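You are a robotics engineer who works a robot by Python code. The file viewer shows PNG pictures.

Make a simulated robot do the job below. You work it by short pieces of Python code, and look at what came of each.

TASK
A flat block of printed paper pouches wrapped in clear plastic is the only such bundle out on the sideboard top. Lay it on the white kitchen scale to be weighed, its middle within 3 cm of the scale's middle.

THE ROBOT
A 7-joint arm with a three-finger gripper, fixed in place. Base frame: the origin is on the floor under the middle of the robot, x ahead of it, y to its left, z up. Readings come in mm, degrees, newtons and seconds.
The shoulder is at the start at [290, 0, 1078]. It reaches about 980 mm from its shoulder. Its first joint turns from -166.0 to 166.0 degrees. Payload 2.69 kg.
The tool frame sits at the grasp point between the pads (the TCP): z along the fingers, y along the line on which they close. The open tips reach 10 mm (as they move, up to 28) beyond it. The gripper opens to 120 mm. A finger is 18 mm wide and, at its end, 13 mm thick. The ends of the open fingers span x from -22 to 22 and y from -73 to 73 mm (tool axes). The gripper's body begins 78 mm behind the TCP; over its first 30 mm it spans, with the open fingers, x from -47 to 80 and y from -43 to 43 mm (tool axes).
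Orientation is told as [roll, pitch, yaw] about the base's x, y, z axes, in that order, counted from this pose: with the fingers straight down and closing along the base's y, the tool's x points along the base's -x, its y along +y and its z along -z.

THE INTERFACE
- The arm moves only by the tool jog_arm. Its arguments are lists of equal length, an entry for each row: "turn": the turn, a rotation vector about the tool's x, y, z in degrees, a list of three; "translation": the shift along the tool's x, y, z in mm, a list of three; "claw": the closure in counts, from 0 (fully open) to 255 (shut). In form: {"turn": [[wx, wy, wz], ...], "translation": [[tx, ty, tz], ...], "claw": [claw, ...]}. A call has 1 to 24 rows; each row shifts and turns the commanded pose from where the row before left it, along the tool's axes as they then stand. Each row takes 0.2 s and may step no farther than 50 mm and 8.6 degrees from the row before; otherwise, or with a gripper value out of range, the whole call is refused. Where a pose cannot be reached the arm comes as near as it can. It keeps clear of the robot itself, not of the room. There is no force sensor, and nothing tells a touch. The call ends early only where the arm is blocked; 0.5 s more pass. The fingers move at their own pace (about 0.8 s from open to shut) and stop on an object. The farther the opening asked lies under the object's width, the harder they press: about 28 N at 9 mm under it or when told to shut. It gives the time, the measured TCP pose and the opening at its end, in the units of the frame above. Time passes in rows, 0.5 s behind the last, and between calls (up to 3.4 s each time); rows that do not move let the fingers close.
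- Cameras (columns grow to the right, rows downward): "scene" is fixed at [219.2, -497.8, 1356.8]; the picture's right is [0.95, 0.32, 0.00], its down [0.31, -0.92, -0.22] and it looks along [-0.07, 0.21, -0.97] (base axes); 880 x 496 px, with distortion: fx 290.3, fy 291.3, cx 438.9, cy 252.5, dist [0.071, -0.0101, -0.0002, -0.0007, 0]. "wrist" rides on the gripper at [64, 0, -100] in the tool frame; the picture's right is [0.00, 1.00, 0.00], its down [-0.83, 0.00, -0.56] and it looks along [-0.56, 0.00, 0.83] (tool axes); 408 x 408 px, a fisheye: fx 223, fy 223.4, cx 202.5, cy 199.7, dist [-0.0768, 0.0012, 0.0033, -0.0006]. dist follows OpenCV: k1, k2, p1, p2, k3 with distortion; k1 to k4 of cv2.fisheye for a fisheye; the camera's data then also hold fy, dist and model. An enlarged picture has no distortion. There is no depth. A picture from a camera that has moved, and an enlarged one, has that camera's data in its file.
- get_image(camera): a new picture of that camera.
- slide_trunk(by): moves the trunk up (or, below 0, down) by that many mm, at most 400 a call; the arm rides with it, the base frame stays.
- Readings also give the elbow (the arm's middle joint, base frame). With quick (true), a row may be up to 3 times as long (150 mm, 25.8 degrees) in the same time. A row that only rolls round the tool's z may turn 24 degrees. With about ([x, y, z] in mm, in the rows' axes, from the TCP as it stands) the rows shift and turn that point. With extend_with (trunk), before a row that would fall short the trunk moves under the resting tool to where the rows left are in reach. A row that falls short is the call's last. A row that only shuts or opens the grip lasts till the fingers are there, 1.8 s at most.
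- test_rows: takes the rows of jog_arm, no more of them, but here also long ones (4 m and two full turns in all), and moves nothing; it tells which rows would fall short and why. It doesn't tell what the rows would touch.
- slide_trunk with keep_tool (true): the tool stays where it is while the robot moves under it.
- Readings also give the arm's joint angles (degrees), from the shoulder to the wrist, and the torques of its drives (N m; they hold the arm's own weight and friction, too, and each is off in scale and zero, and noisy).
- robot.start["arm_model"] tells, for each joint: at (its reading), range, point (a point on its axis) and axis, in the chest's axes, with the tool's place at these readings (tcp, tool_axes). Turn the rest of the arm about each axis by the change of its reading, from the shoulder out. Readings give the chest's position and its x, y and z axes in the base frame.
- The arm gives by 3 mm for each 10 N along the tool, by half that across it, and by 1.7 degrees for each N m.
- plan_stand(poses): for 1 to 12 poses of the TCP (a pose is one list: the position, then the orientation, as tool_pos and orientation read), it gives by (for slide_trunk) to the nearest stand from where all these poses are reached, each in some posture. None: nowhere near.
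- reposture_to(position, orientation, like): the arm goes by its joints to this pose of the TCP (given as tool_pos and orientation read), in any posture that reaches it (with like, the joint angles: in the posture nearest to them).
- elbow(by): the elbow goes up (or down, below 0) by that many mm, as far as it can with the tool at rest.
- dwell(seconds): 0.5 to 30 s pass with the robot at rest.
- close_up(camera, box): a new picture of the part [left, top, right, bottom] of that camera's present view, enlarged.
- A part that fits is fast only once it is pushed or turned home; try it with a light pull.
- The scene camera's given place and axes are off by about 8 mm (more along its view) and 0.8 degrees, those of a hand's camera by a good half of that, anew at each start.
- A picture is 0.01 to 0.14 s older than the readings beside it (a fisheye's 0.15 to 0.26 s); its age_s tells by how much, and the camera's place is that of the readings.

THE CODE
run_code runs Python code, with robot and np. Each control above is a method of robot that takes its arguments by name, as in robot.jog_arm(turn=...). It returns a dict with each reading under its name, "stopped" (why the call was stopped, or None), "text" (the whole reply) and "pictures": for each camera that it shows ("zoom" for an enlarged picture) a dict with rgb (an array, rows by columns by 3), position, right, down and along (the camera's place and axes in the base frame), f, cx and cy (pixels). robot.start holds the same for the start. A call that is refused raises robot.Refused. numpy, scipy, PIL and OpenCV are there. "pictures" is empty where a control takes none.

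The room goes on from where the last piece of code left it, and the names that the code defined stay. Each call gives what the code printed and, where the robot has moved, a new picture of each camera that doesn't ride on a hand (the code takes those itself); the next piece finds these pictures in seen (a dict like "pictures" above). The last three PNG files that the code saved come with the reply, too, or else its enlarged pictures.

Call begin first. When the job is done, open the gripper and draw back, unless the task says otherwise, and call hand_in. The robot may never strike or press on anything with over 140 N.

Request:
begin()

```text
The code runs in /workdir/runs/start0.
clock: 0.0
tool_pos: [17.7, -426.2, 1023.6]
orientation: [0.1, 0.0, 0.0]
grip_width: 119.9
joint angles: [120.4, 23.9, -2.9, 99.8, 1.4, 56.4, -123.8]
joint torques: [1.0, -20.09, -1.54, -8.63, -0.06, -0.02, 0.25]
elbow: [188.7, -166.5, 1423.5]
trunk travel left (down, up): [-375.0, 211.0]
chest position: [290.4, -1.0, 1076.5]
chest axes: [[1.0, 0.0, -0.0004], [0.0, 1.0, 0.0006], [0.0004, -0.0006, 1.0]]
at 0 s; pictures: scene
```

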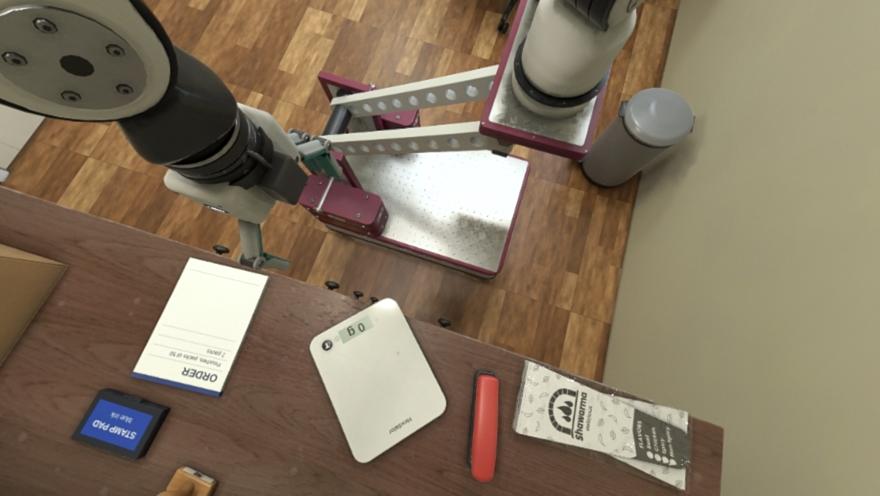

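```python
import json
from PIL import Image
print({k:v for k,v in robot.start.items() if k not in('pictures',)})
r=robot.close_up(camera='scene',box=[480,330,740,496]); z=r['pictures']['zoom']; print({k:v for k,v in z.items() if k!='rgb'}); Image.fromarray(z['rgb']).save('a.png')
r=robot.close_up(camera='scene',box=[280,280,520,496]); z=r['pictures']['zoom']; Image.fromarray(z['rgb']).save('b.png')
r=robot.get_image(camera='wrist'); z=r['pictures']['wrist']; print({k:v for k,v in z.items() if k!='rgb'}); Image.fromarray(z['rgb']).resize((816,816)).save('c.png')
print({k:v for k,v in robot.start['pictures']['scene'].items() if k!='rgb'})
```

```text
{'stopped': None, 'text': 'clock: 0.0\ntool_pos: [17.7, -426.2, 1023.6]\norientation: [0.1, 0.0, 0.0]\ngrip_width: 119.9\njoint angles: [120.4, 23.9, -2.9, 99.8, 1.4, 56.4, -123.8]\njoint torques: [1.0, -20.09, -1.54, -8.63, -0.06, -0.02, 0.25]\nelbow: [188.7, -166.5, 1423.5]\ntrunk travel left (down, up): [-375.0, 211.0]\nchest position: [290.4, -1.0, 1076.5]\nchest axes: [[1.0, 0.0, -0.0004], [0.0, 1.0, 0.0006], [0.0004, -0.0006, 1.0]]', 'clock': 0.0, 'tool_pos': [17.7, -426.2, 1023.6], 'orientation': [0.1, 0.0, 0.0], 'grip_width': 119.9, 'joint angles': [120.4, 23.9, -2.9, 99.8, 1.4, 56.4, -123.8], 'joint torques': [1.0, -20.09, -1.54, -8.63, -0.06, -0.02, 0.25], 'elbow': [188.7, -166.5, 1423.5], 'trunk travel left (down, up)': [-375.0, 211.0], 'chest position': [290.4, -1.0, 1076.5], 'chest axes': [[1.0, 0.0, -0.0004], [0.0, 1.0, 0.0006], [0.0004, -0.0006, 1.0]], 'arm_model': {'at': [120.39, 23.9, -2.87, 99.78, 1.39, 56.36, -123.78], 'range': [[-164.0, 164.0], [-84.0, 118.0], [-147.0, 147.0], [2.0, 147.0], [-164.0, 164.0], [-115.0, 115.0], [-172.0, 172.0]], 'point': [[-0.4, 0.6, -156.5], [-0.4, 0.6, 1.3], [-24.6, -40.4, 108.9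], [-100.4, -165.6, 344.4], [-163.0, -260.9, 314.8], [-272.4, -424.6, 183.9], [-272.4, -424.6, 113.9]], 'axis': [[0.0004, -0.0006, -1.0], [0.8626, -0.5058, 0.0006], [-0.2053, -0.3489, 0.9144], [0.8384, -0.5447, -0.0196], [-0.4628, -0.6923, -0.5537], [0.8311, -0.5561, 0.0006], [0.0004, -0.0005, -1.0]], 'slides': [False, False, False, False, False, False, False], 'tcp': [-272.3, -424.7, -51.5], 'tool_axes': [[-1.0, 0.0001, -0.0004], [0.0001, 1.0, -0.0005], [0.0004, -0.0005, -1.0]]}}
{'position': array([ 219.2, -497.8, 1356.8]), 'right': array([0.9475, 0.3197, 0.    ]), 'down': array([ 0.3116, -0.9237, -0.2229]), 'along': array([-0.0712,  0.2112, -0.9749]), 'f': 902.6, 'cx': -63.3, 'cy': -226.8, 'age_s': 0.036}
{'position': array([ -46.1, -424.9, 1123.2]), 'right': array([-0.0056,  1.    ,  0.0012]), 'down': array([0.832 , 0.004 , 0.5549]), 'along': array([ 0.5549,  0.0041, -0.832 ]), 'f': 223.0, 'cx': 202.5, 'cy': 199.7, 'fy': 223.4, 'dist': array([-0.0768,  0.0012,  0.0033, -0.0006]), 'model': 'fisheye', 'age_s': 0.186}
{'position': array([ 219.2, -497.8, 1356.8]), 'right': array([0.9475, 0.3197, 0.    ]), 'down': array([ 0.3116, -0.9237, -0.2229]), 'along': array([-0.0712,  0.2112, -0.9749]), 'f': 290.3, 'cx': 438.9, 'cy': 252.5, 'fy': 291.3, 'dist': array([ 0.071 , -0.0101, -0.0002, -0.0007,  0.    ]), 'model': 'radial', 'age_s': 0.036}
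at 0 s; pictures: a.png, b.png, c.png
```

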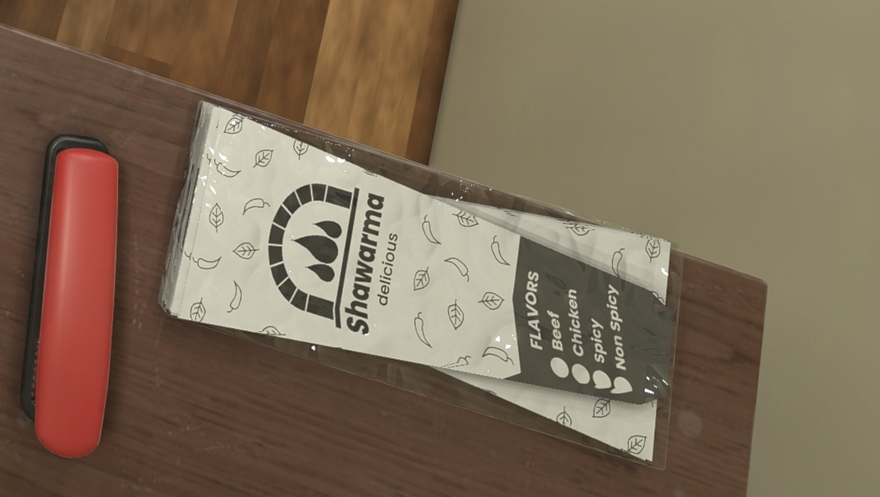

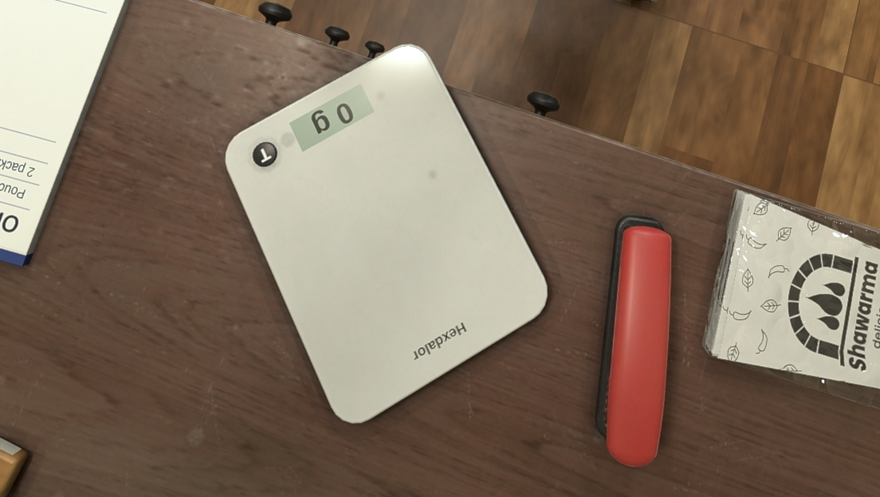

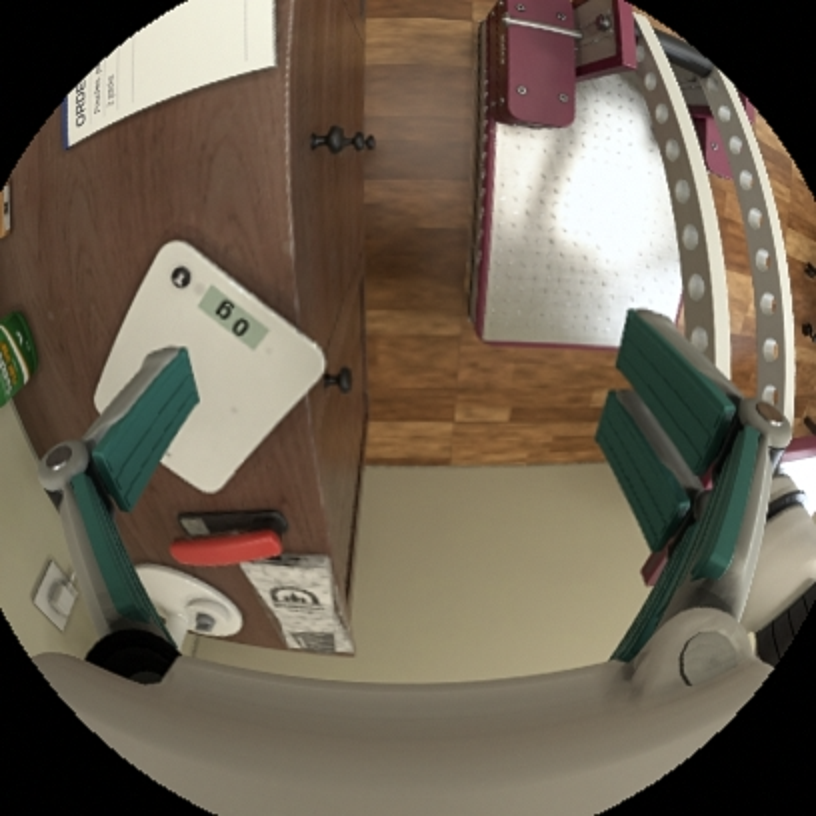

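```python
import cv2
from scipy.spatial.transform import Rotation as Rot
def ray(p,u,v):
    f=p['f']; fy=p.get('fy',f); K=np.array([[f,0,p['cx']],[0,fy,p['cy']],[0,0,1.]])
    pt=np.array([[[u,v]]],float)
    m=p.get('model')
    if m=='fisheye': x,y=cv2.fisheye.undistortPoints(pt,K,np.array(p['dist'],float))[0,0]
    elif m=='radial': x,y=cv2.undistortPoints(pt,K,np.array(p['dist'],float))[0,0]
    else: x,y=(u-p['cx'])/f,(v-p['cy'])/fy
    d=np.array(p['right'])*x+np.array(p['down'])*y+np.array(p['along']); return np.array(p['position'],float),d/np.linalg.norm(d)
def onz(p,u,v,z):
    o,d=ray(p,u,v); return o+d*(z-o[2])/d[2]
def tri(obs):
    A=np.zeros((3,3));b=np.zeros(3);rs=[ray(*o) for o in obs]
    for o,d in rs:
        M=np.eye(3)-np.outer(d,d);A+=M;b+=M@o
    X=np.linalg.solve(A,b)
    return X.round(1),[round(float(np.linalg.norm(np.cross(X-o,d))),1) for o,d in rs]
def proj(p,X):
    X=np.array(X,float)-p['position']; c=np.array([X@p['right'],X@p['down'],X@p['along']])
    f=p['f']; fy=p.get('fy',f); K=np.array([[f,0,p['cx']],[0,fy,p['cy']],[0,0,1.]]); m=p.get('model')
    if m=='fisheye': return cv2.fisheye.projectPoints(c.reshape(1,1,3),np.zeros(3),np.zeros(3),K,np.array(p['dist'],float))[0].ravel()
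    d=np.array(p['dist'],float) if m=='radial' else np.zeros(5)
    return cv2.projectPoints(c.reshape(1,1,3),np.zeros(3),np.zeros(3),K,d)[0].ravel()
S0=robot.start['pictures']['scene']; W0=z
print('T',tri([(S0,327,345),(W0,90,138.5)]))
print('pad corner',tri([(S0,268,276),(W0,138,33)]))
print('pad corner2',tri([(S0,220,396),(W0,33,73)]))
print('table corner',tri([(S0,723,428),(W0,177,326)]))
print('scale dot',tri([(S0,398,353),(W0,117,205)]))
```

```text
T (array([  44.6, -602.8,  812.8]), [2.0, 2.0])
pad corner (array([-123. , -523.7,  781.8]), [0.6, 0.6])
pad corner2 (array([-104.9, -739.9,  788.9]), [5.4, 5.4])
table corner (array([ 705.3, -508.7,  806.8]), [2.4, 2.4])
scale dot (array([ 169.3, -574.8,  818.6]), [0.7, 0.7])
at 0 s; pictures: none, as the robot has not moved
```

```python
for n,u,v,zz in [('b1',528,361,810),('b2',517,431,810),('b3',690,412,810),('b4',686,492,810),('st1',487,372,830),('st2',484,481,830),('sc1',392,296,808),('sc2',306,341,808),('sc3',360,466,808),('sc4',450,407,808),('edge',0,187,790),('edge',723,428,790),('edge',460,335,790)]:
    print(n,onz(S0,u,v,zz).round())
for u,v in [(190,598),(240,618),(205,622),(140,565)]:
    print(onz(W0,u/2,v/2,800).round())
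```

```text
b1 [ 390. -514.  810.]
b2 [ 398. -624.  810.]
b3 [ 654. -501.  810.]
b4 [ 659. -614.  810.]
st1 [ 323. -553.  830.]
st2 [ 360. -700.  830.]
sc1 [ 123. -486.  808.]
sc2 [   7. -607.  808.]
sc3 [ 171. -752.  808.]
sc4 [ 283. -628.  808.]
edge [-656. -522.  790.]
edge [ 721. -507.  790.]
edge [ 266. -512.  790.]
[ 573. -784.  800.]
[ 618. -702.  800.]
[ 665. -790.  800.]
[ 494. -851.  800.]
at 0 s; pictures: none, as the robot has not moved
```

```python
R0=np.diag([-1.,1,-1])
def Rof(o): return Rot.from_euler('xyz',o,degrees=True).as_matrix()@R0
def oof(R): return Rot.from_matrix(R@R0.T).as_euler('xyz',degrees=True)
ST={'pos':np.array(robot.start['tool_pos']),'ori':np.array(robot.start['orientation']),'claw':0}
def upd(r):
    ST['pos']=np.array(r['tool_pos']);ST['ori']=np.array(r['orientation']);ST['r']=r
    print('t',r['clock'],'pos',r['tool_pos'],'ori',r['orientation'],'w',r['grip_width'],'stop',r['stopped'],'\n  q',r['joint angles'],'tq',r['joint torques'],'elb',r['elbow'])
    return r
def rows(p0,Ra,p1,Rb,step=30,ang=6,n=None):
    p0=np.array(p0,float);p1=np.array(p1,float)
    rv=Rot.from_matrix(Ra.T@Rb).as_rotvec()
    if n is None: n=max(1,int(np.ceil(np.linalg.norm(p1-p0)/step)),int(np.ceil(np.degrees(np.linalg.norm(rv))/ang)))
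    T=[];W=[];R=Ra
    for i in range(n):
        T.append((R.T@(p1-p0)/n).tolist());W.append(np.degrees(rv/n).tolist());R=R@Rot.from_rotvec(rv/n).as_matrix()
    return T,W
def move(p,o=None,claw=None,step=30,ang=6,test=False):
    if o is None:o=ST['ori']
    Rb=o if np.shape(o)==(3,3) else Rof(o)
    c=ST['claw'] if claw is None else claw
    T,W=rows(ST['pos'],Rof(ST['ori']),p,Rb,step,ang)
    if test:
        T,W=rows(ST['pos'],Rof(ST['ori']),p,Rb,n=min(len(T),24))
        print(robot.test_rows(turn=W,translation=T,claw=[c]*len(T))['text']);return
    ST['claw']=c
    for i in range(0,len(T),24):
        r=upd(robot.jog_arm(turn=W[i:i+24],translation=T[i:i+24],claw=[c]*len(T[i:i+24])))
        if r['stopped']: print(r['text']);break
    return r
def grip(c,n=1):
    ST['claw']=c
    return upd(robot.jog_arm(turn=[[0,0,0]]*n,translation=[[0,0,0]]*n,claw=[c]*n))
def wr(name='w.png',s=2):
    p=robot.get_image(camera='wrist')['pictures']['wrist']
    Image.fromarray(p['rgb']).resize((408*s,408*s),Image.BICUBIC).save(name);return p
def zoom(cam,box,name='z.png'):
    p=robot.close_up(camera=cam,box=box)['pictures']['zoom'];Image.fromarray(p['rgb']).save(name);return p
move([280,-500,1060],[0,0,0],test=True)
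```

```text
every row is in reach
at 0 s; pictures: scene
```

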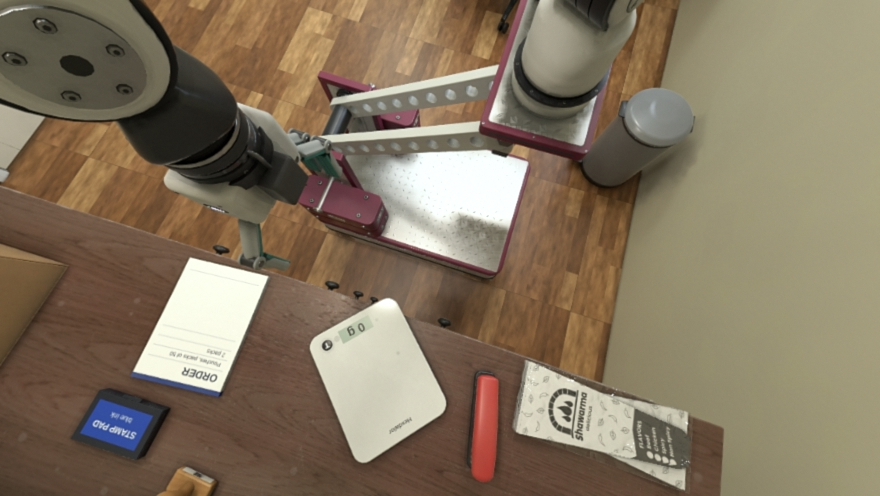

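```python
move([340,-430,990],[0,0,0]); W1=wr()
```

```text
t 3.3 pos [340.2, -430.1, 991.2] ori [0.1, 0.1, 0.0] w 119.9 stop None 
  q [86.5, 17.5, 3.6, 116.3, -1.5, 46.3, -81.9] tq [1.03, -17.38, -0.97, -7.75, 0.08, -0.03, 0.29] elb [301.4, -155.3, 1442.3]
at 3 s; pictures: scene, w.png
```

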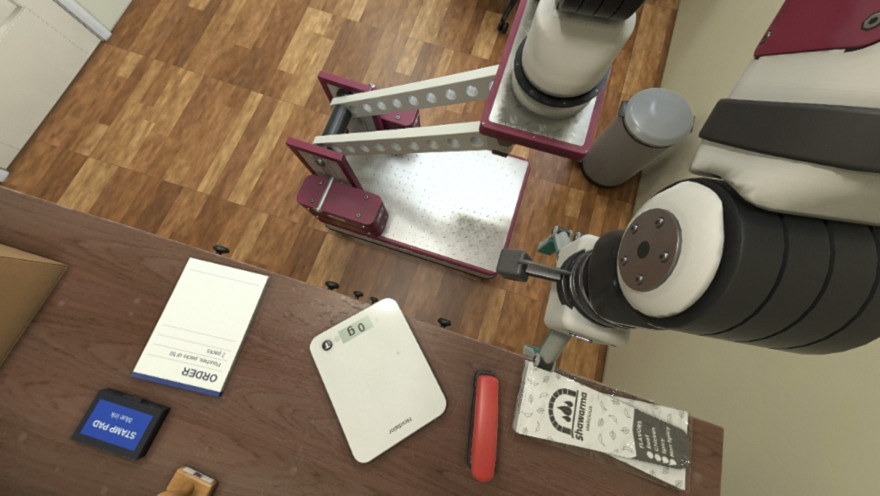

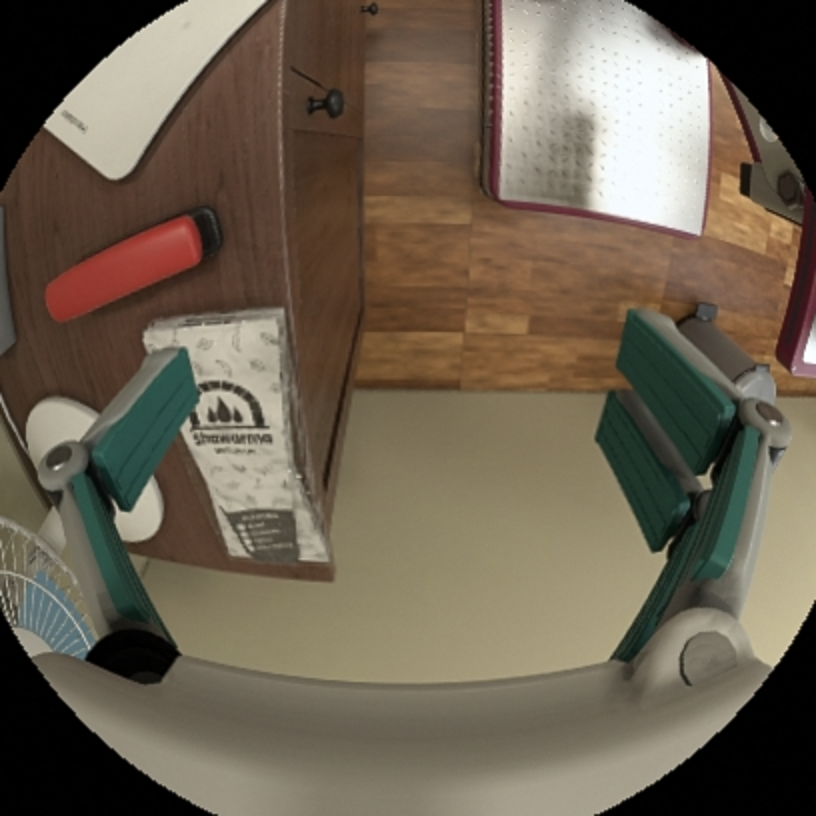

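```python
o=[0,-20,-90]; print(Rof(o)[:,2])
move([520,-430,930],o,test=True)
move([520,-430,930],o); W2=wr()
```

```text
[ 8.32667268e-17 -3.42020143e-01 -9.39692621e-01]
every row is in reach
t 7.1 pos [520.5, -429.1, 931.1] ori [-0.2, -20.2, -89.8] w 119.9 stop None 
  q [33.3, 26.1, -27.9, 122.9, 3.3, 16.6, 29.9] tq [0.64, -18.43, -3.45, -7.38, -0.21, -0.64, 0.3] elb [450.5, -125.0, 1416.3]
at 7 s; pictures: scene, w.png
```

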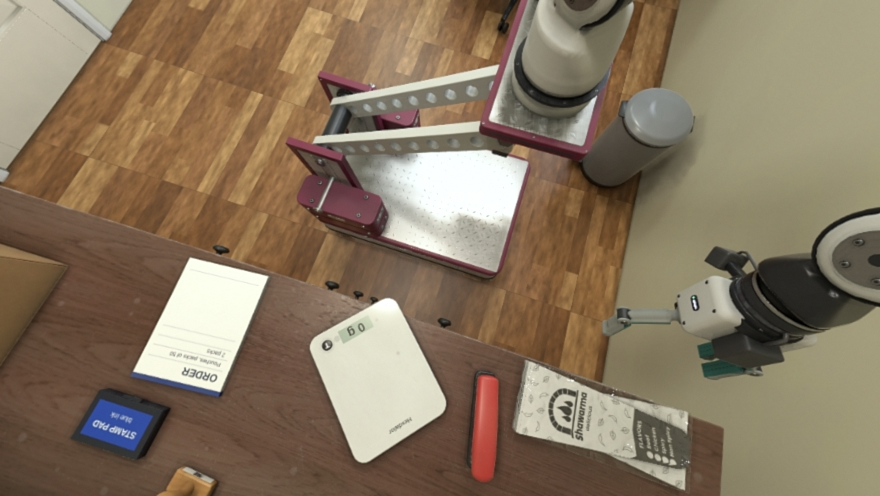

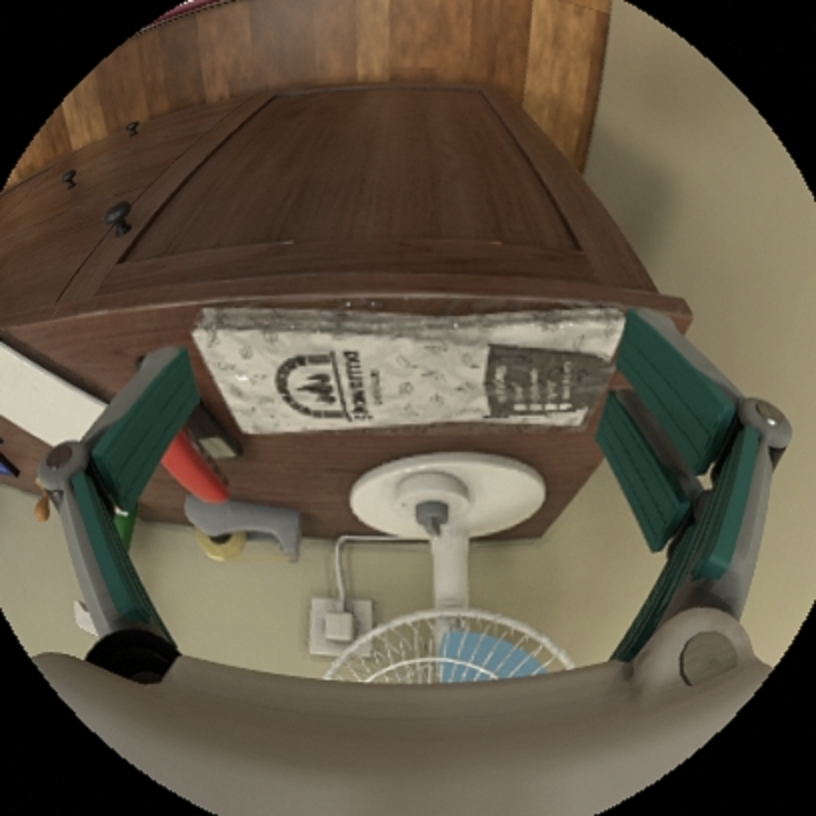

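```python
Z2a=zoom('wrist',[85,130,215,230],'a.png'); Z2b=zoom('wrist',[205,130,335,230],'b.png'); ZS=zoom('scene',[500,345,710,496],'c.png')
for p in (Z2a,Z2b,ZS): print({k:v for k,v in p.items() if k!='rgb'},p['rgb'].shape)
```

```text
{'position': array([ 518.9, -334.6, 1001.3]), 'right': array([ 1.    ,  0.0061, -0.0043]), 'down': array([ 0.007 , -0.5887,  0.8083]), 'along': array([ 0.0024, -0.8083, -0.5888]), 'f': 593.5, 'cx': 373.0, 'cy': 268.4, 'age_s': 0.209} (408, 408, 3)
{'position': array([ 518.9, -334.6, 1001.3]), 'right': array([ 1.    ,  0.0061, -0.0043]), 'down': array([ 0.007 , -0.5887,  0.8083]), 'along': array([ 0.0024, -0.8083, -0.5888]), 'f': 559.6, 'cx': -6.6, 'cy': 267.3, 'age_s': 0.209} (408, 408, 3)
{'position': array([ 219.2, -497.8, 1356.8]), 'right': array([0.9475, 0.3197, 0.    ]), 'down': array([ 0.3116, -0.9237, -0.2229]), 'along': array([-0.0712,  0.2112, -0.9749]), 'f': 995.2, 'cx': -102.2, 'cy': -300.2, 'age_s': 0.025} (497, 880, 3)
at 7 s; pictures: a.png, b.png, c.png
```

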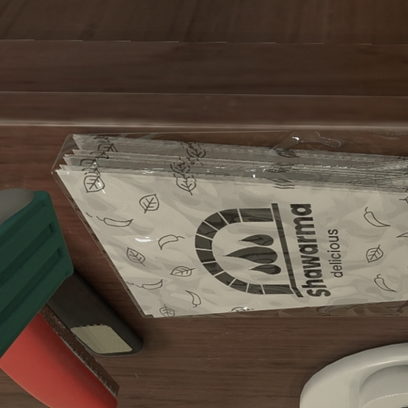

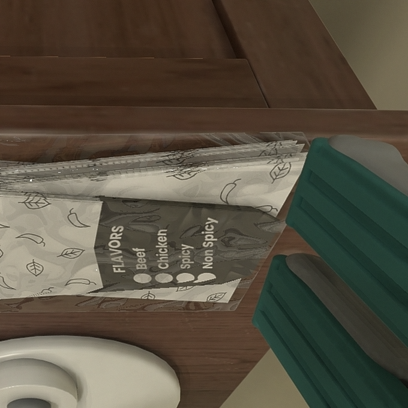

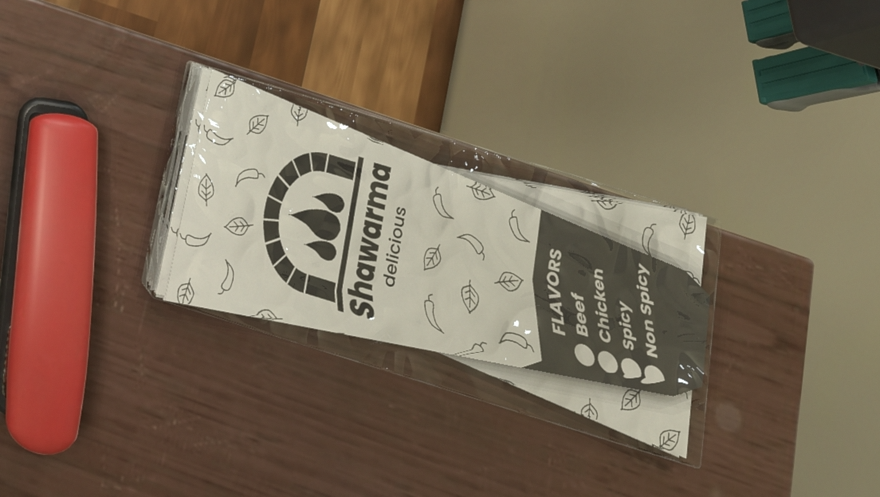

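```python
print('near-left top',tri([(ZS,204,66),(Z2a,55,171)]))
print('far-left top',tri([(ZS,163,301),(Z2a,145,316)]))
print('dark corner',tri([(ZS,541,210),(Z2b,100,201)]))
print('beef',tri([(ZS,585,355),(Z2b,141,279)]))
print('leaf',tri([(ZS,258,124),(Z2a,149,203)]))
print('leaf2',tri([(ZS,236,226),(Z2a,181,271)]))
print('near-left bottom',tri([(ZS,188,62),(Z2a,70,134)]))
print('far-right paper',tri([(ZS,686,457),(Z2b,229,302)]))
print('far-right wrap',tri([(ZS,700,467),(Z2b,238,311)]))
print('table corner',tri([(ZS,813,260),(W2,345,159)]))
print('table corner',tri([(W1,166,284),(W2,345,159)]))
print('far-left top',tri([(W1,73.5,171),(Z2a,145,316)]))
print('near-left top',tri([(W1,138,159),(Z2a,55,171)]))
for zz in (790,800,810):
  print(zz,[onz(Z2a,u,v,zz).round() for u,v in [(0,125),(400,127),(70,134)]], onz(Z2b,305,133,zz).round(),onz(ZS,30,0,zz).round(),onz(ZS,800,255,zz).round())
print('fan base front',onz(W2,225,226,800), onz(W2,175,247,800),onz(W2,273,247,800))
```

```text
near-left top (array([ 387.4, -512.3,  823.6]), [1.1, 1.1])
far-left top (array([ 393.5, -621.1,  828.3]), [2.0, 2.0])
dark corner (array([ 566.8, -526. ,  821.3]), [2.6, 2.6])
beef (array([ 596.7, -582.1,  825.7]), [3.6, 3.6])
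leaf (array([ 420.4, -530.8,  823.7]), [0.4, 0.4])
leaf2 (array([ 421.7, -580. ,  824.8]), [0.3, 0.3])
near-left bottom (array([ 386.2, -513.5,  799.8]), [1.4, 1.4])
far-right paper (array([ 653.8, -609.9,  821.6]), [4.8, 4.8])
far-right wrap (array([ 657.4, -610.9,  826.8]), [5.5, 5.5])
table corner (array([ 716.4, -504.8,  802.4]), [4.3, 4.3])
table corner (array([ 739. , -520.7,  780.8]), [4.4, 4.4])
far-left top (array([ 395.2, -618.1,  831.9]), [3.1, 3.1])
near-left top (array([ 387.1, -513.9,  823.7]), [2.2, 2.2])
790 [array([ 349., -516.,  790.]), array([ 531., -515.,  790.]), array([ 379., -521.,  790.])] [ 669. -513.  790.] [ 300. -511.  790.] [ 715. -505.  790.]
800 [array([ 357., -507.,  800.]), array([ 531., -507.,  800.]), array([ 386., -512.,  800.])] [ 662. -505.  800.] [ 299. -511.  800.] [ 706. -505.  800.]
810 [array([ 365., -499.,  810.]), array([ 530., -498.,  810.]), array([ 392., -503.,  810.])] [ 655. -496.  810.] [ 297. -511.  810.] [ 698. -505.  810.]
fan base front [ 561.81804884 -692.87559448  800.        ] [ 459.13819832 -791.51665509  800.        ] [ 686.88661749 -797.78723423  800.        ]
at 7 s; pictures: none, as the robot has not moved
```

```python
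for u,v in [(95,645),(75,580),(40,535),(0,517),(40,650)]:
    o,d=ray(W1,u/2,v/2)
    print((u,v),[(o+d*(x-o[0])/d[0]).round() for x in (470,570,670)])
for u,v in [(450,608),(328,678),(575,668)]:
    o,d=ray(W2,u/2,v/2)
    print((u,v),[(o+d*(y-o[1])/d[1]).round() for y in (-700,-750,-800)])
move([500,-480,950],[0,0,0]); W3=wr()
```

```text
(95, 645) [array([ 470., -596., 1036.]), array([ 570., -681., 1009.]), array([ 670., -766.,  982.])]
(75, 580) [array([ 470., -631.,  998.]), array([ 570., -734.,  951.]), array([ 670., -837.,  904.])]
(40, 535) [array([ 470., -688.,  973.]), array([ 570., -820.,  913.]), array([ 670., -952.,  853.])]
(0, 517) [array([ 470., -754.,  970.]), array([ 570., -921.,  909.]), array([  670., -1087.,   848.])]
(40, 650) [array([ 470., -638., 1057.]), array([ 570., -745., 1041.]), array([ 670., -852., 1025.])]
(450, 608) [array([ 558., -700.,  945.]), array([ 563., -750.,  937.]), array([ 568., -800.,  930.])]
(328, 678) [array([ 460., -700., 1010.]), array([ 452., -750., 1011.]), array([ 444., -800., 1012.])]
(575, 668) [array([ 664., -700., 1012.]), array([ 683., -750., 1013.]), array([ 703., -800., 1014.])]
t 10.8 pos [496.9, -480.2, 948.5] ori [0.1, -0.7, -0.2] w 119.9 stop None 
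  q [74.8, 32.1, 10.8, 100.6, -7.0, 47.7, -60.7] tq [0.64, -22.61, -0.4, -7.08, 0.01, -0.04, 0.37] elb [359.3, -230.0, 1391.9]
at 11 s; pictures: scene, w.png
```

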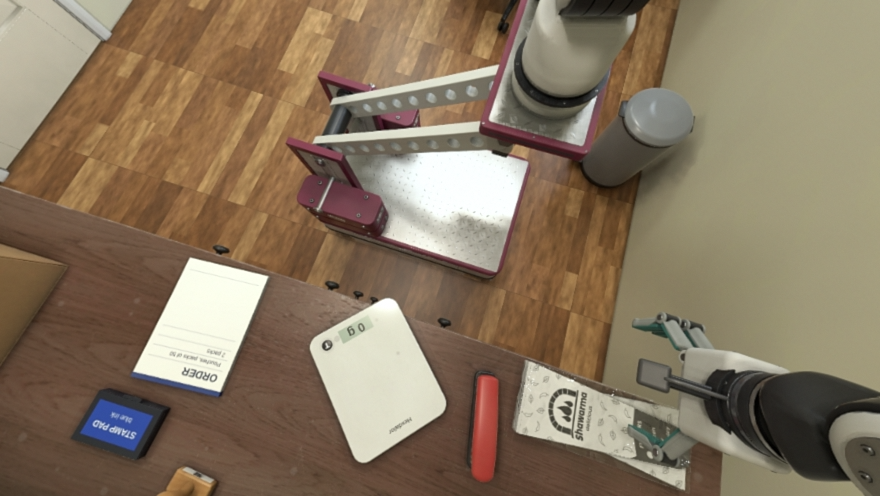

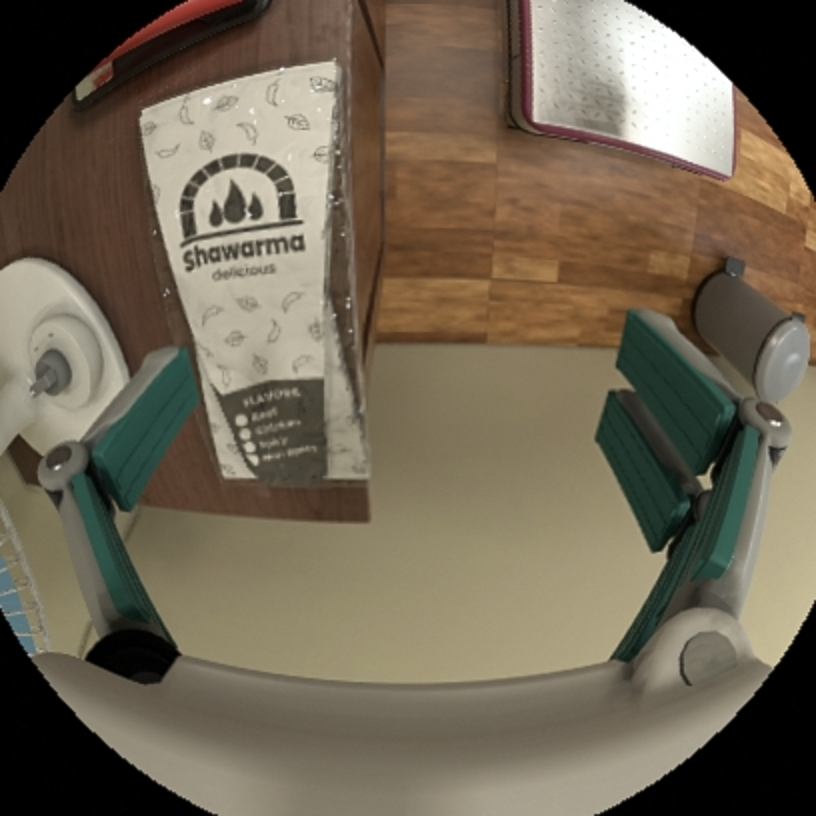

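```python
for u,v in [(48,650),(30,570),(0,500)]:
    o,d=ray(W3,u/2,v/2)
    print((u,v),[(o+d*(x-o[0])/d[0]).round() for x in (500,570,640)])
move([520,-563,885],[0,0,2]); W4=wr()
Z4=zoom('wrist',[100,30,310,290],'a.png')
```

```text
(48, 650) [array([ 500., -550., 1036.]), array([ 570., -622., 1024.]), array([ 640., -695., 1012.])]
(30, 570) [array([ 500., -566., 1019.]), array([ 570., -656.,  989.]), array([ 640., -745.,  959.])]
(0, 500) [array([ 500., -597., 1001.]), array([ 570., -720.,  953.]), array([ 640., -842.,  905.])]
t 12.1 pos [522.4, -562.7, 884.3] ori [-0.1, 0.6, 1.8] w 119.9 stop None 
  q [73.1, 48.0, 9.2, 81.9, -9.5, 51.0, -62.9] tq [1.14, -27.47, -0.67, -8.16, -0.02, -0.07, 0.33] elb [388.4, -301.3, 1309.9]
at 12 s; pictures: scene, w.png, a.png
```

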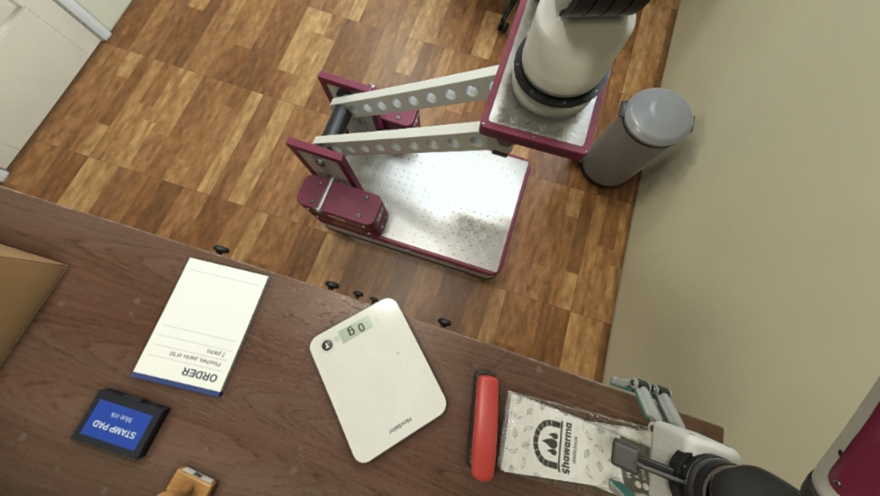

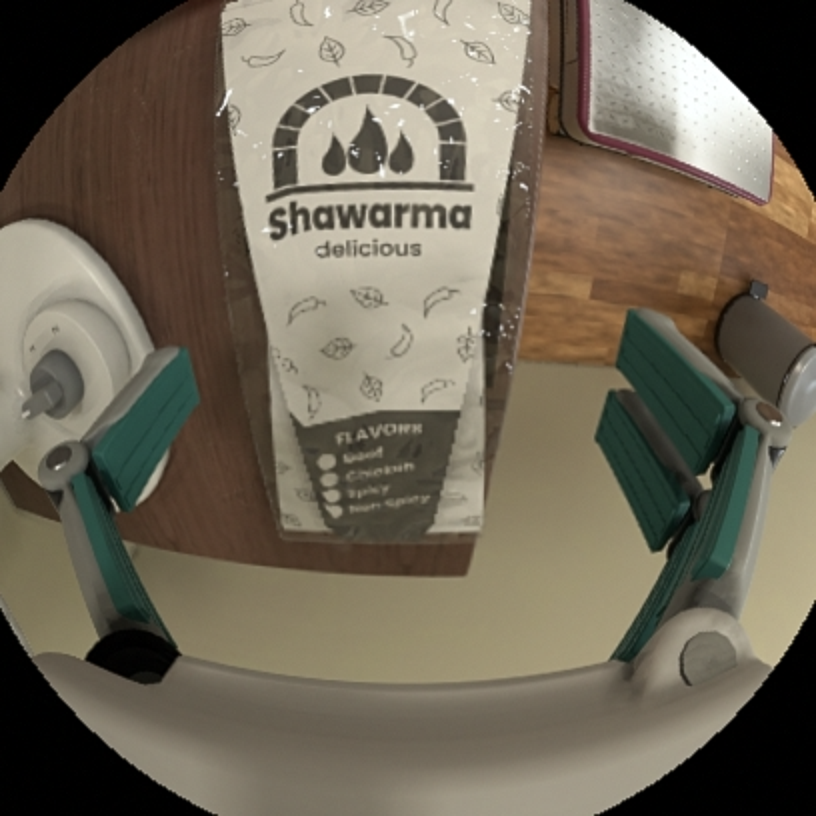

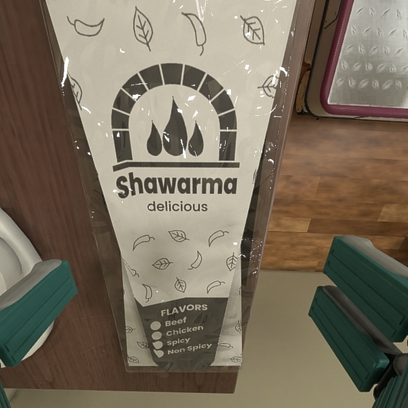

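```python
r=upd(robot.dwell(seconds=1.0))
W5=wr(); ZS2=zoom('scene',[450,335,740,496],'a.png')
```

```text
t 13.1 pos [522.5, -562.7, 884.1] ori [-0.2, 0.5, 1.8] w 119.9 stop None 
  q [73.1, 48.0, 9.2, 82.1, -9.5, 50.6, -62.8] tq [0.03, -26.54, 0.04, -7.73, -0.02, 0.01, 0.3] elb [386.3, -303.6, 1313.8]
at 13 s; pictures: scene, w.png, a.png
```

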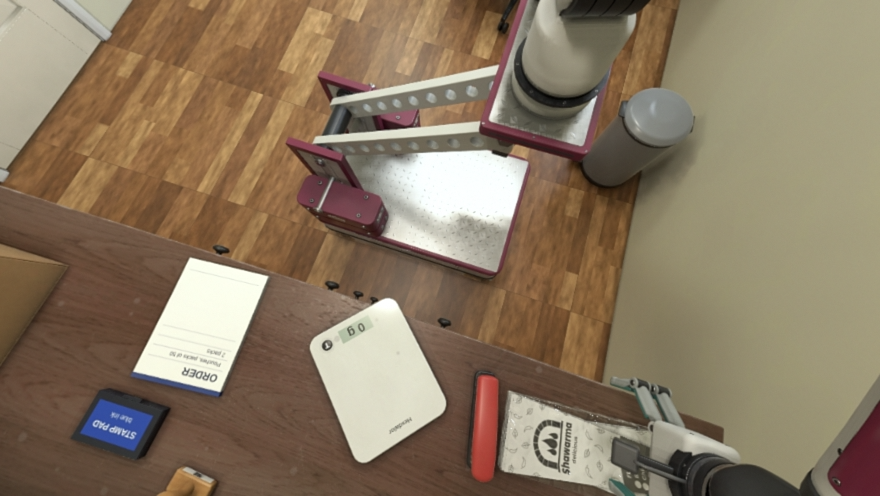

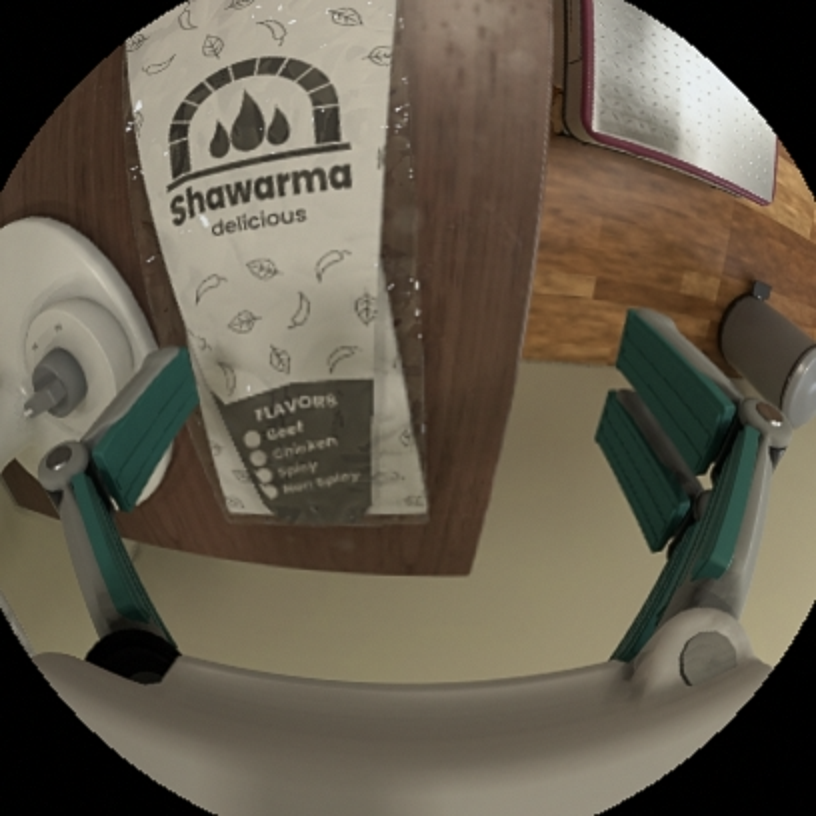

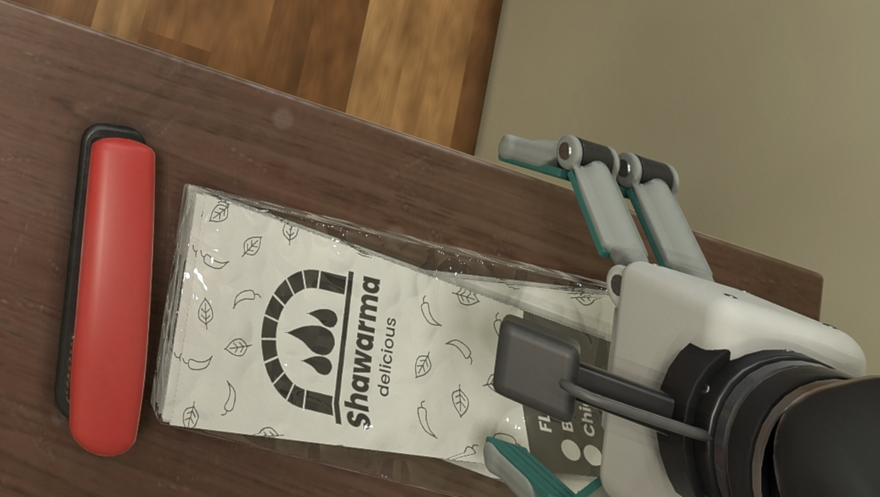

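```python
Z5a=zoom('wrist',[50,0,230,180],'a.png'); Z5b=zoom('wrist',[70,120,230,280],'b.png')
def ortho(p,cx,cy,z,half=170,s=2.5,name='o.png',marks=()):
    n=int(2*half*s); xs=cx+(np.arange(n)-n/2)/s; ys=cy-(np.arange(n)-n/2)/s
    X,Y=np.meshgrid(xs,ys); P=np.stack([X,Y,np.full_like(X,z)],-1).reshape(-1,3)-p['position']
    c=np.stack([P@p['right'],P@p['down'],P@p['along']],-1)
    f=p['f'];fy=p.get('fy',f);m=p.get('model')
    if m=='fisheye':
        r=np.hypot(c[:,0],c[:,1]);th=np.arctan2(r,c[:,2]);k=p['dist'];td=th*(1+k[0]*th**2+k[1]*th**4+k[2]*th**6+k[3]*th**8)
        u=p['cx']+f*td*c[:,0]/r;v=p['cy']+fy*td*c[:,1]/r
    else:
        x=c[:,0]/c[:,2];y=c[:,1]/c[:,2]
        if m=='radial':
            k=p['dist'];r2=x*x+y*y;g=1+k[0]*r2+k[1]*r2**2
            x,y=x*g+2*k[2]*x*y+k[3]*(r2+2*x*x),y*g+k[2]*(r2+2*y*y)+2*k[3]*x*y
        u=p['cx']+f*x;v=p['cy']+fy*y
    im=cv2.remap(np.ascontiguousarray(p['rgb']),u.reshape(n,n).astype('f4'),v.reshape(n,n).astype('f4'),cv2.INTER_CUBIC)
    for g in range(int(np.ceil((cx-half)/50)*50),int(cx+half),50):
        a=int((g-cx)*s+n/2);cv2.line(im,(a,0),(a,12),(255,255,0),1);cv2.putText(im,str(g),(a+2,24),0,0.4,(255,255,0))
    for g in range(int(np.ceil((cy-half)/50)*50),int(cy+half),50):
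        a=int(-(g-cy)*s+n/2);cv2.line(im,(0,a),(12,a),(255,255,0),1);cv2.putText(im,str(g),(14,a+4),0,0.4,(255,255,0))
    for mk in marks:
        pts=np.array([[(q[0]-cx)*s+n/2,-(q[1]-cy)*s+n/2] for q in mk]).round().astype(np.int32);cv2.polylines(im,[pts],True,(0,255,255),1)
    Image.fromarray(im).save(name);return im
ortho(W5,510,-610,824,name='c.png')
print('beef',tri([(ZS2,570,450),(W5,126,219.5)]))
print('leaf2',tri([(ZS2,236,347),(W5,106,23)]))
print('leaf1',tri([(ZS2,252,246),(W5,173,8)]))
for u,v in [(186,184),(205,195),(170,425),(155,415)]: print(onz(ZS2,u,v,824).round(1))
```

```text
beef (array([ 555.7, -617.1,  862.6]), [0.4, 0.4])
leaf2 (array([ 408.5, -634.7,  831.2]), [1.2, 1.2])
leaf1 (array([ 404. , -586.3,  830.5]), [0.6, 0.6])
[ 365.3 -568.8  824. ]
[ 376.3 -570.8  824. ]
[ 388.1 -680.2  824. ]
[ 379.7 -678.3  824. ]
at 13 s; pictures: a.png, b.png, c.png
```

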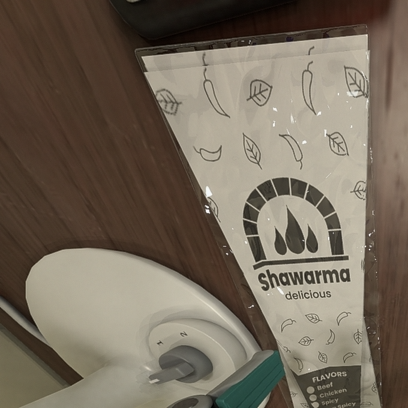

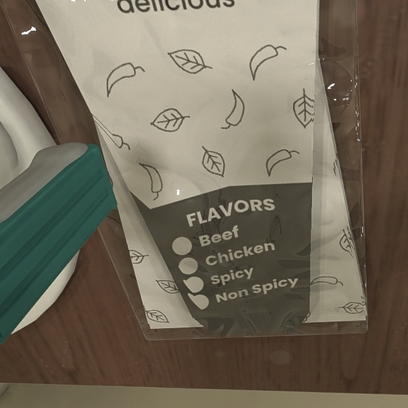

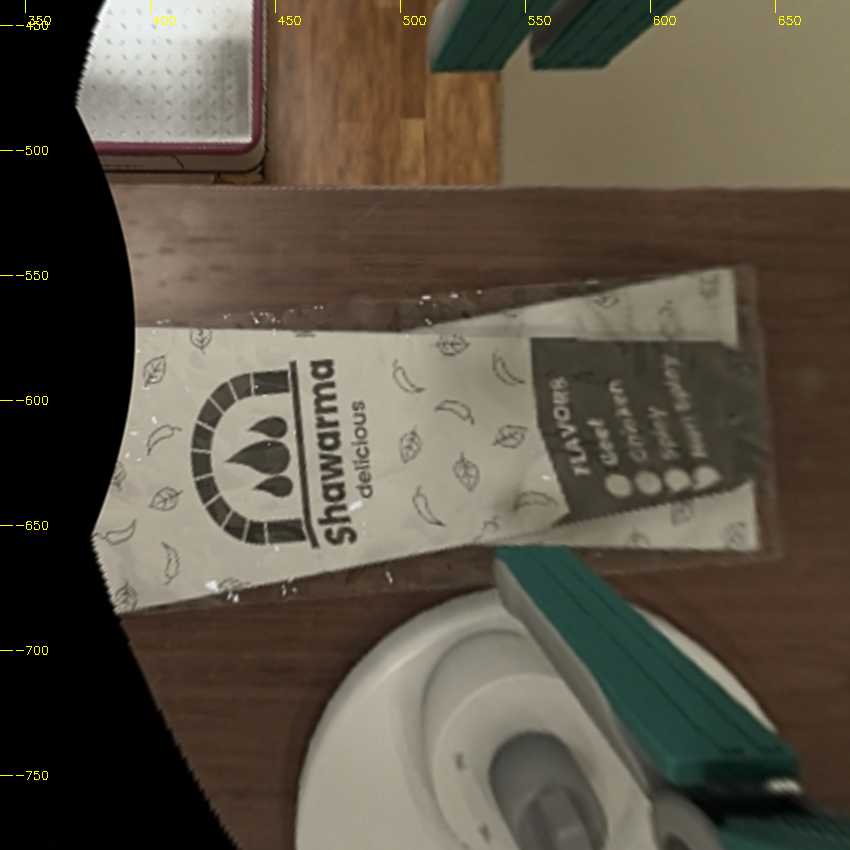

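```python
move([370,-615,930],[0,-35,0],test=True)
move([370,-615,930],[0,-35,0]); robot.dwell(seconds=0.5); W6=wr()
Z6=zoom('wrist',[130,60,290,220],'a.png')
```

```text
every row is in reach
t 14.7 pos [370.3, -617.3, 932.2] ori [0.2, -35.2, 0.3] w 119.9 stop None 
  q [114.4, 53.3, 33.1, 78.9, 11.3, 55.5, -99.7] tq [0.36, -26.82, 4.36, -7.04, 0.78, 0.03, 0.34] elb [170.5, -311.6, 1285.6]
at 15 s; pictures: scene, w.png, a.png
```

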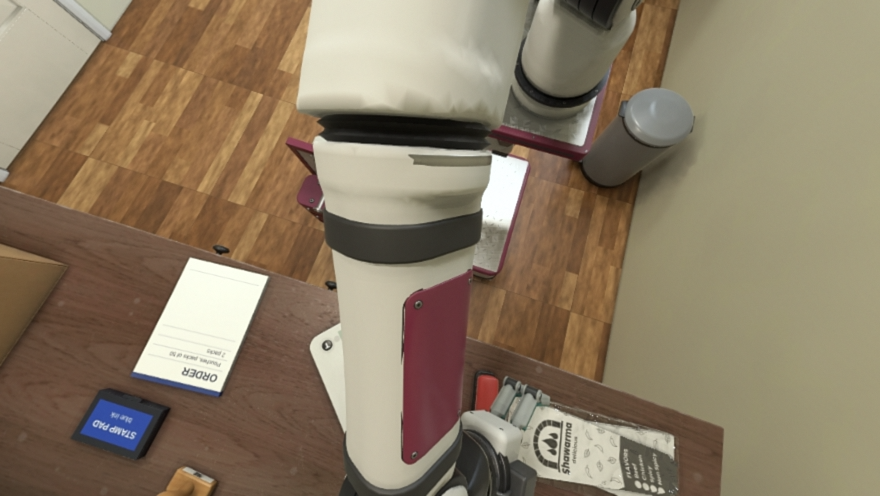

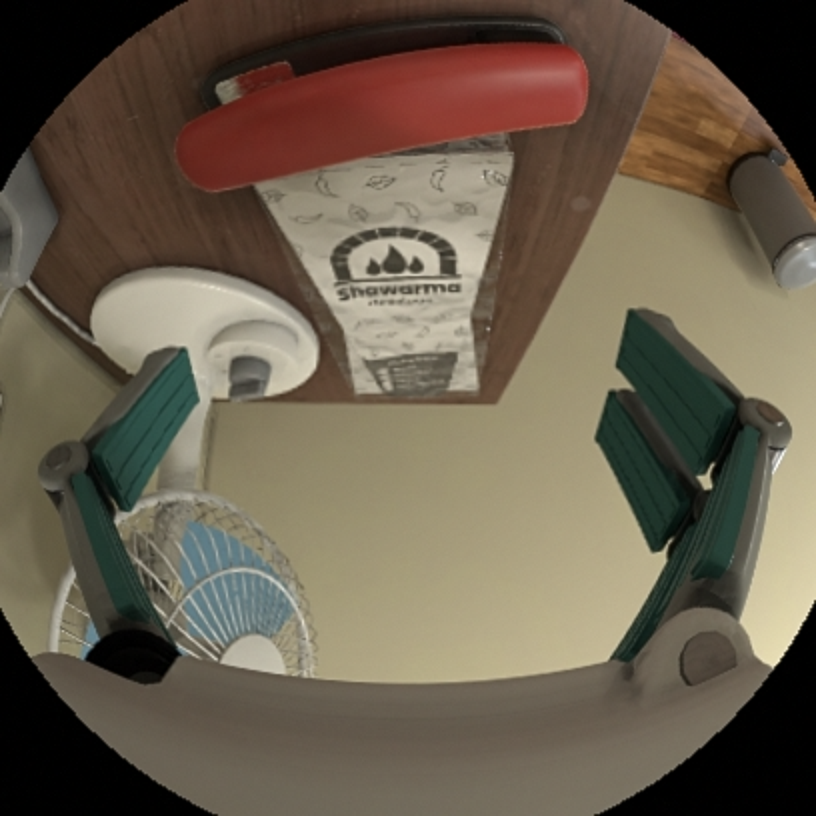

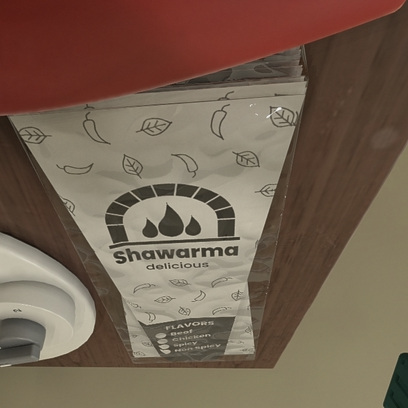

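```python
print('hub',tri([(W6,128,335),(W1,10,335)]))
for u,v in [(318,670),(310,600),(270,535),(180,492),(52,640),(255,635)]:
    o,d=ray(W6,u/2,v/2)
    print((u,v),[(o+d*(x-o[0])/d[0]).round() for x in (470,520,570,620,670)])
print('rim bottom',tri([(W6,90,246),(W2,225,304)]))
print('leaf1',tri([(Z6,246,160),(Z5a,338,144),(ZS2,252,246)]))
print('leaf2',tri([(Z6,132,167),(Z5a,252,150),(ZS2,236,347)]))
print('leaf3',tri([(Z6,154,126),(Z5a,260,93),(ZS2,205,313)]))
print('beef',tri([(Z6,160,336),(Z5b,181,245)]))
print('corner',tri([(Z6,274,368),(W5,234.5,287.5),(W3,184.5,260.5)]))
Z6b=zoom('wrist',[20,230,180,345],'a.png')
ortho(W6,510,-610,826,name='c.png');
```

```text
hub (array([ 535. , -715.5, 1066.9]), [11.2, 11.2])
(318, 670) [array([ 470., -656., 1032.]), array([ 520., -665., 1046.]), array([ 570., -675., 1060.]), array([ 620., -684., 1073.]), array([ 670., -693., 1087.])]
(310, 600) [array([ 470., -659.,  995.]), array([ 520., -669., 1000.]), array([ 570., -679., 1005.]), array([ 620., -690., 1010.]), array([ 670., -700., 1015.])]
(270, 535) [array([ 470., -680.,  964.]), array([ 520., -695.,  962.]), array([ 570., -710.,  959.]), array([ 620., -725.,  957.]), array([ 670., -740.,  954.])]
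(180, 492) [array([ 470., -733.,  946.]), array([ 520., -761.,  939.]), array([ 570., -789.,  933.]), array([ 620., -817.,  926.]), array([ 670., -844.,  919.])]
(52, 640) [array([ 470., -844., 1062.]), array([ 520., -898., 1082.]), array([ 570., -952., 1103.]), array([  620., -1006.,  1123.]), array([  670., -1060.,  1144.])]
(255, 635) [array([ 470., -688., 1017.]), array([ 520., -705., 1027.]), array([ 570., -721., 1037.]), array([ 620., -738., 1047.]), array([ 670., -755., 1057.])]
rim bottom (array([ 566.8, -787. ,  932.4]), [0.8, 0.8])
leaf1 (array([ 403.5, -586.8,  826.4]), [1.3, 1.0, 1.9])
leaf2 (array([ 407.7, -636.1,  826.8]), [1.6, 1.7, 2.3])
leaf3 (array([ 388. , -625.7,  826.3]), [2.1, 1.6, 2.7])
beef (array([ 584.8, -631.4,  826.5]), [1.3, 1.3])
corner (array([ 722.4, -508.5,  804. ]), [2.7, 1.0, 1.8])
at 15 s; pictures: a.png, c.png
```

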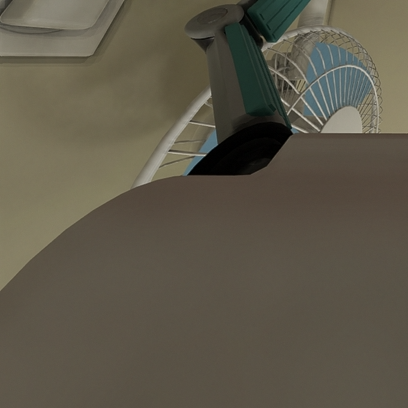

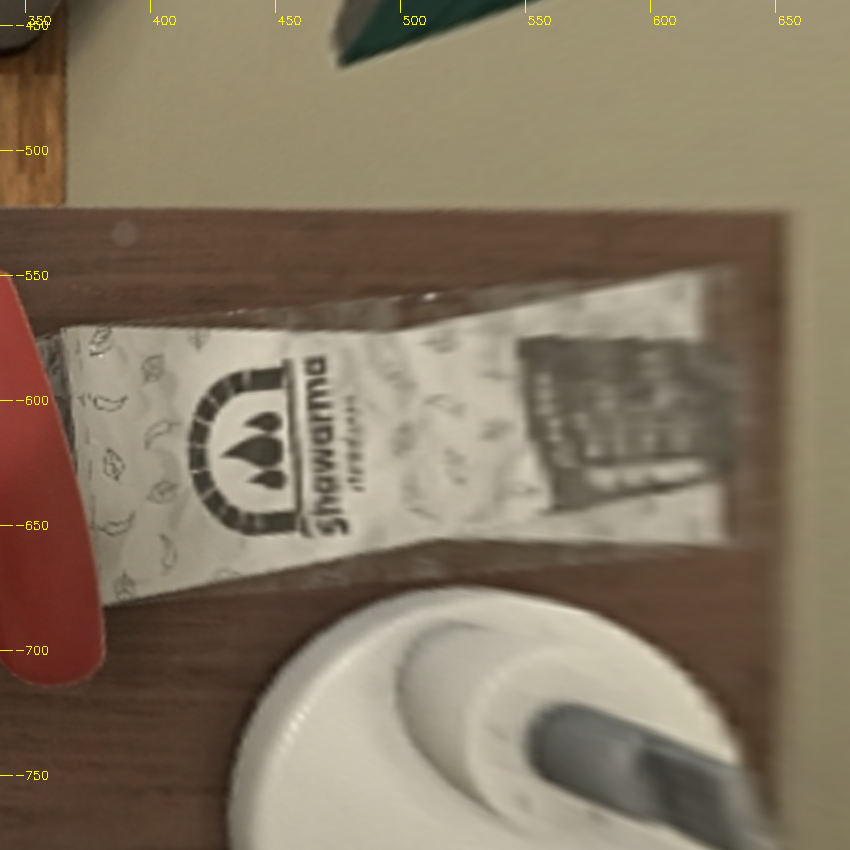

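```python
move([370,-600,980],[0,-60,-15],test=True)
move([370,-600,980],[0,-60,-15]); robot.dwell(seconds=0.5); W7=wr('a.png'); robot.dwell(seconds=1.3); W8=wr('b.png')
print(np.abs(W7['rgb'].astype(float)-W8['rgb']).mean())
```

```text
every row is in reach
t 16.6 pos [369.9, -598.3, 978.6] ori [0.0, -59.6, -15.4] w 119.9 stop None 
  q [134.4, 55.4, 50.0, 95.2, 31.6, 41.7, -110.7] tq [0.7, -23.98, 8.47, -5.88, 1.01, 0.47, 0.24] elb [77.3, -264.2, 1279.6]
1.5955221549404075
at 18 s; pictures: scene, a.png, b.png
```

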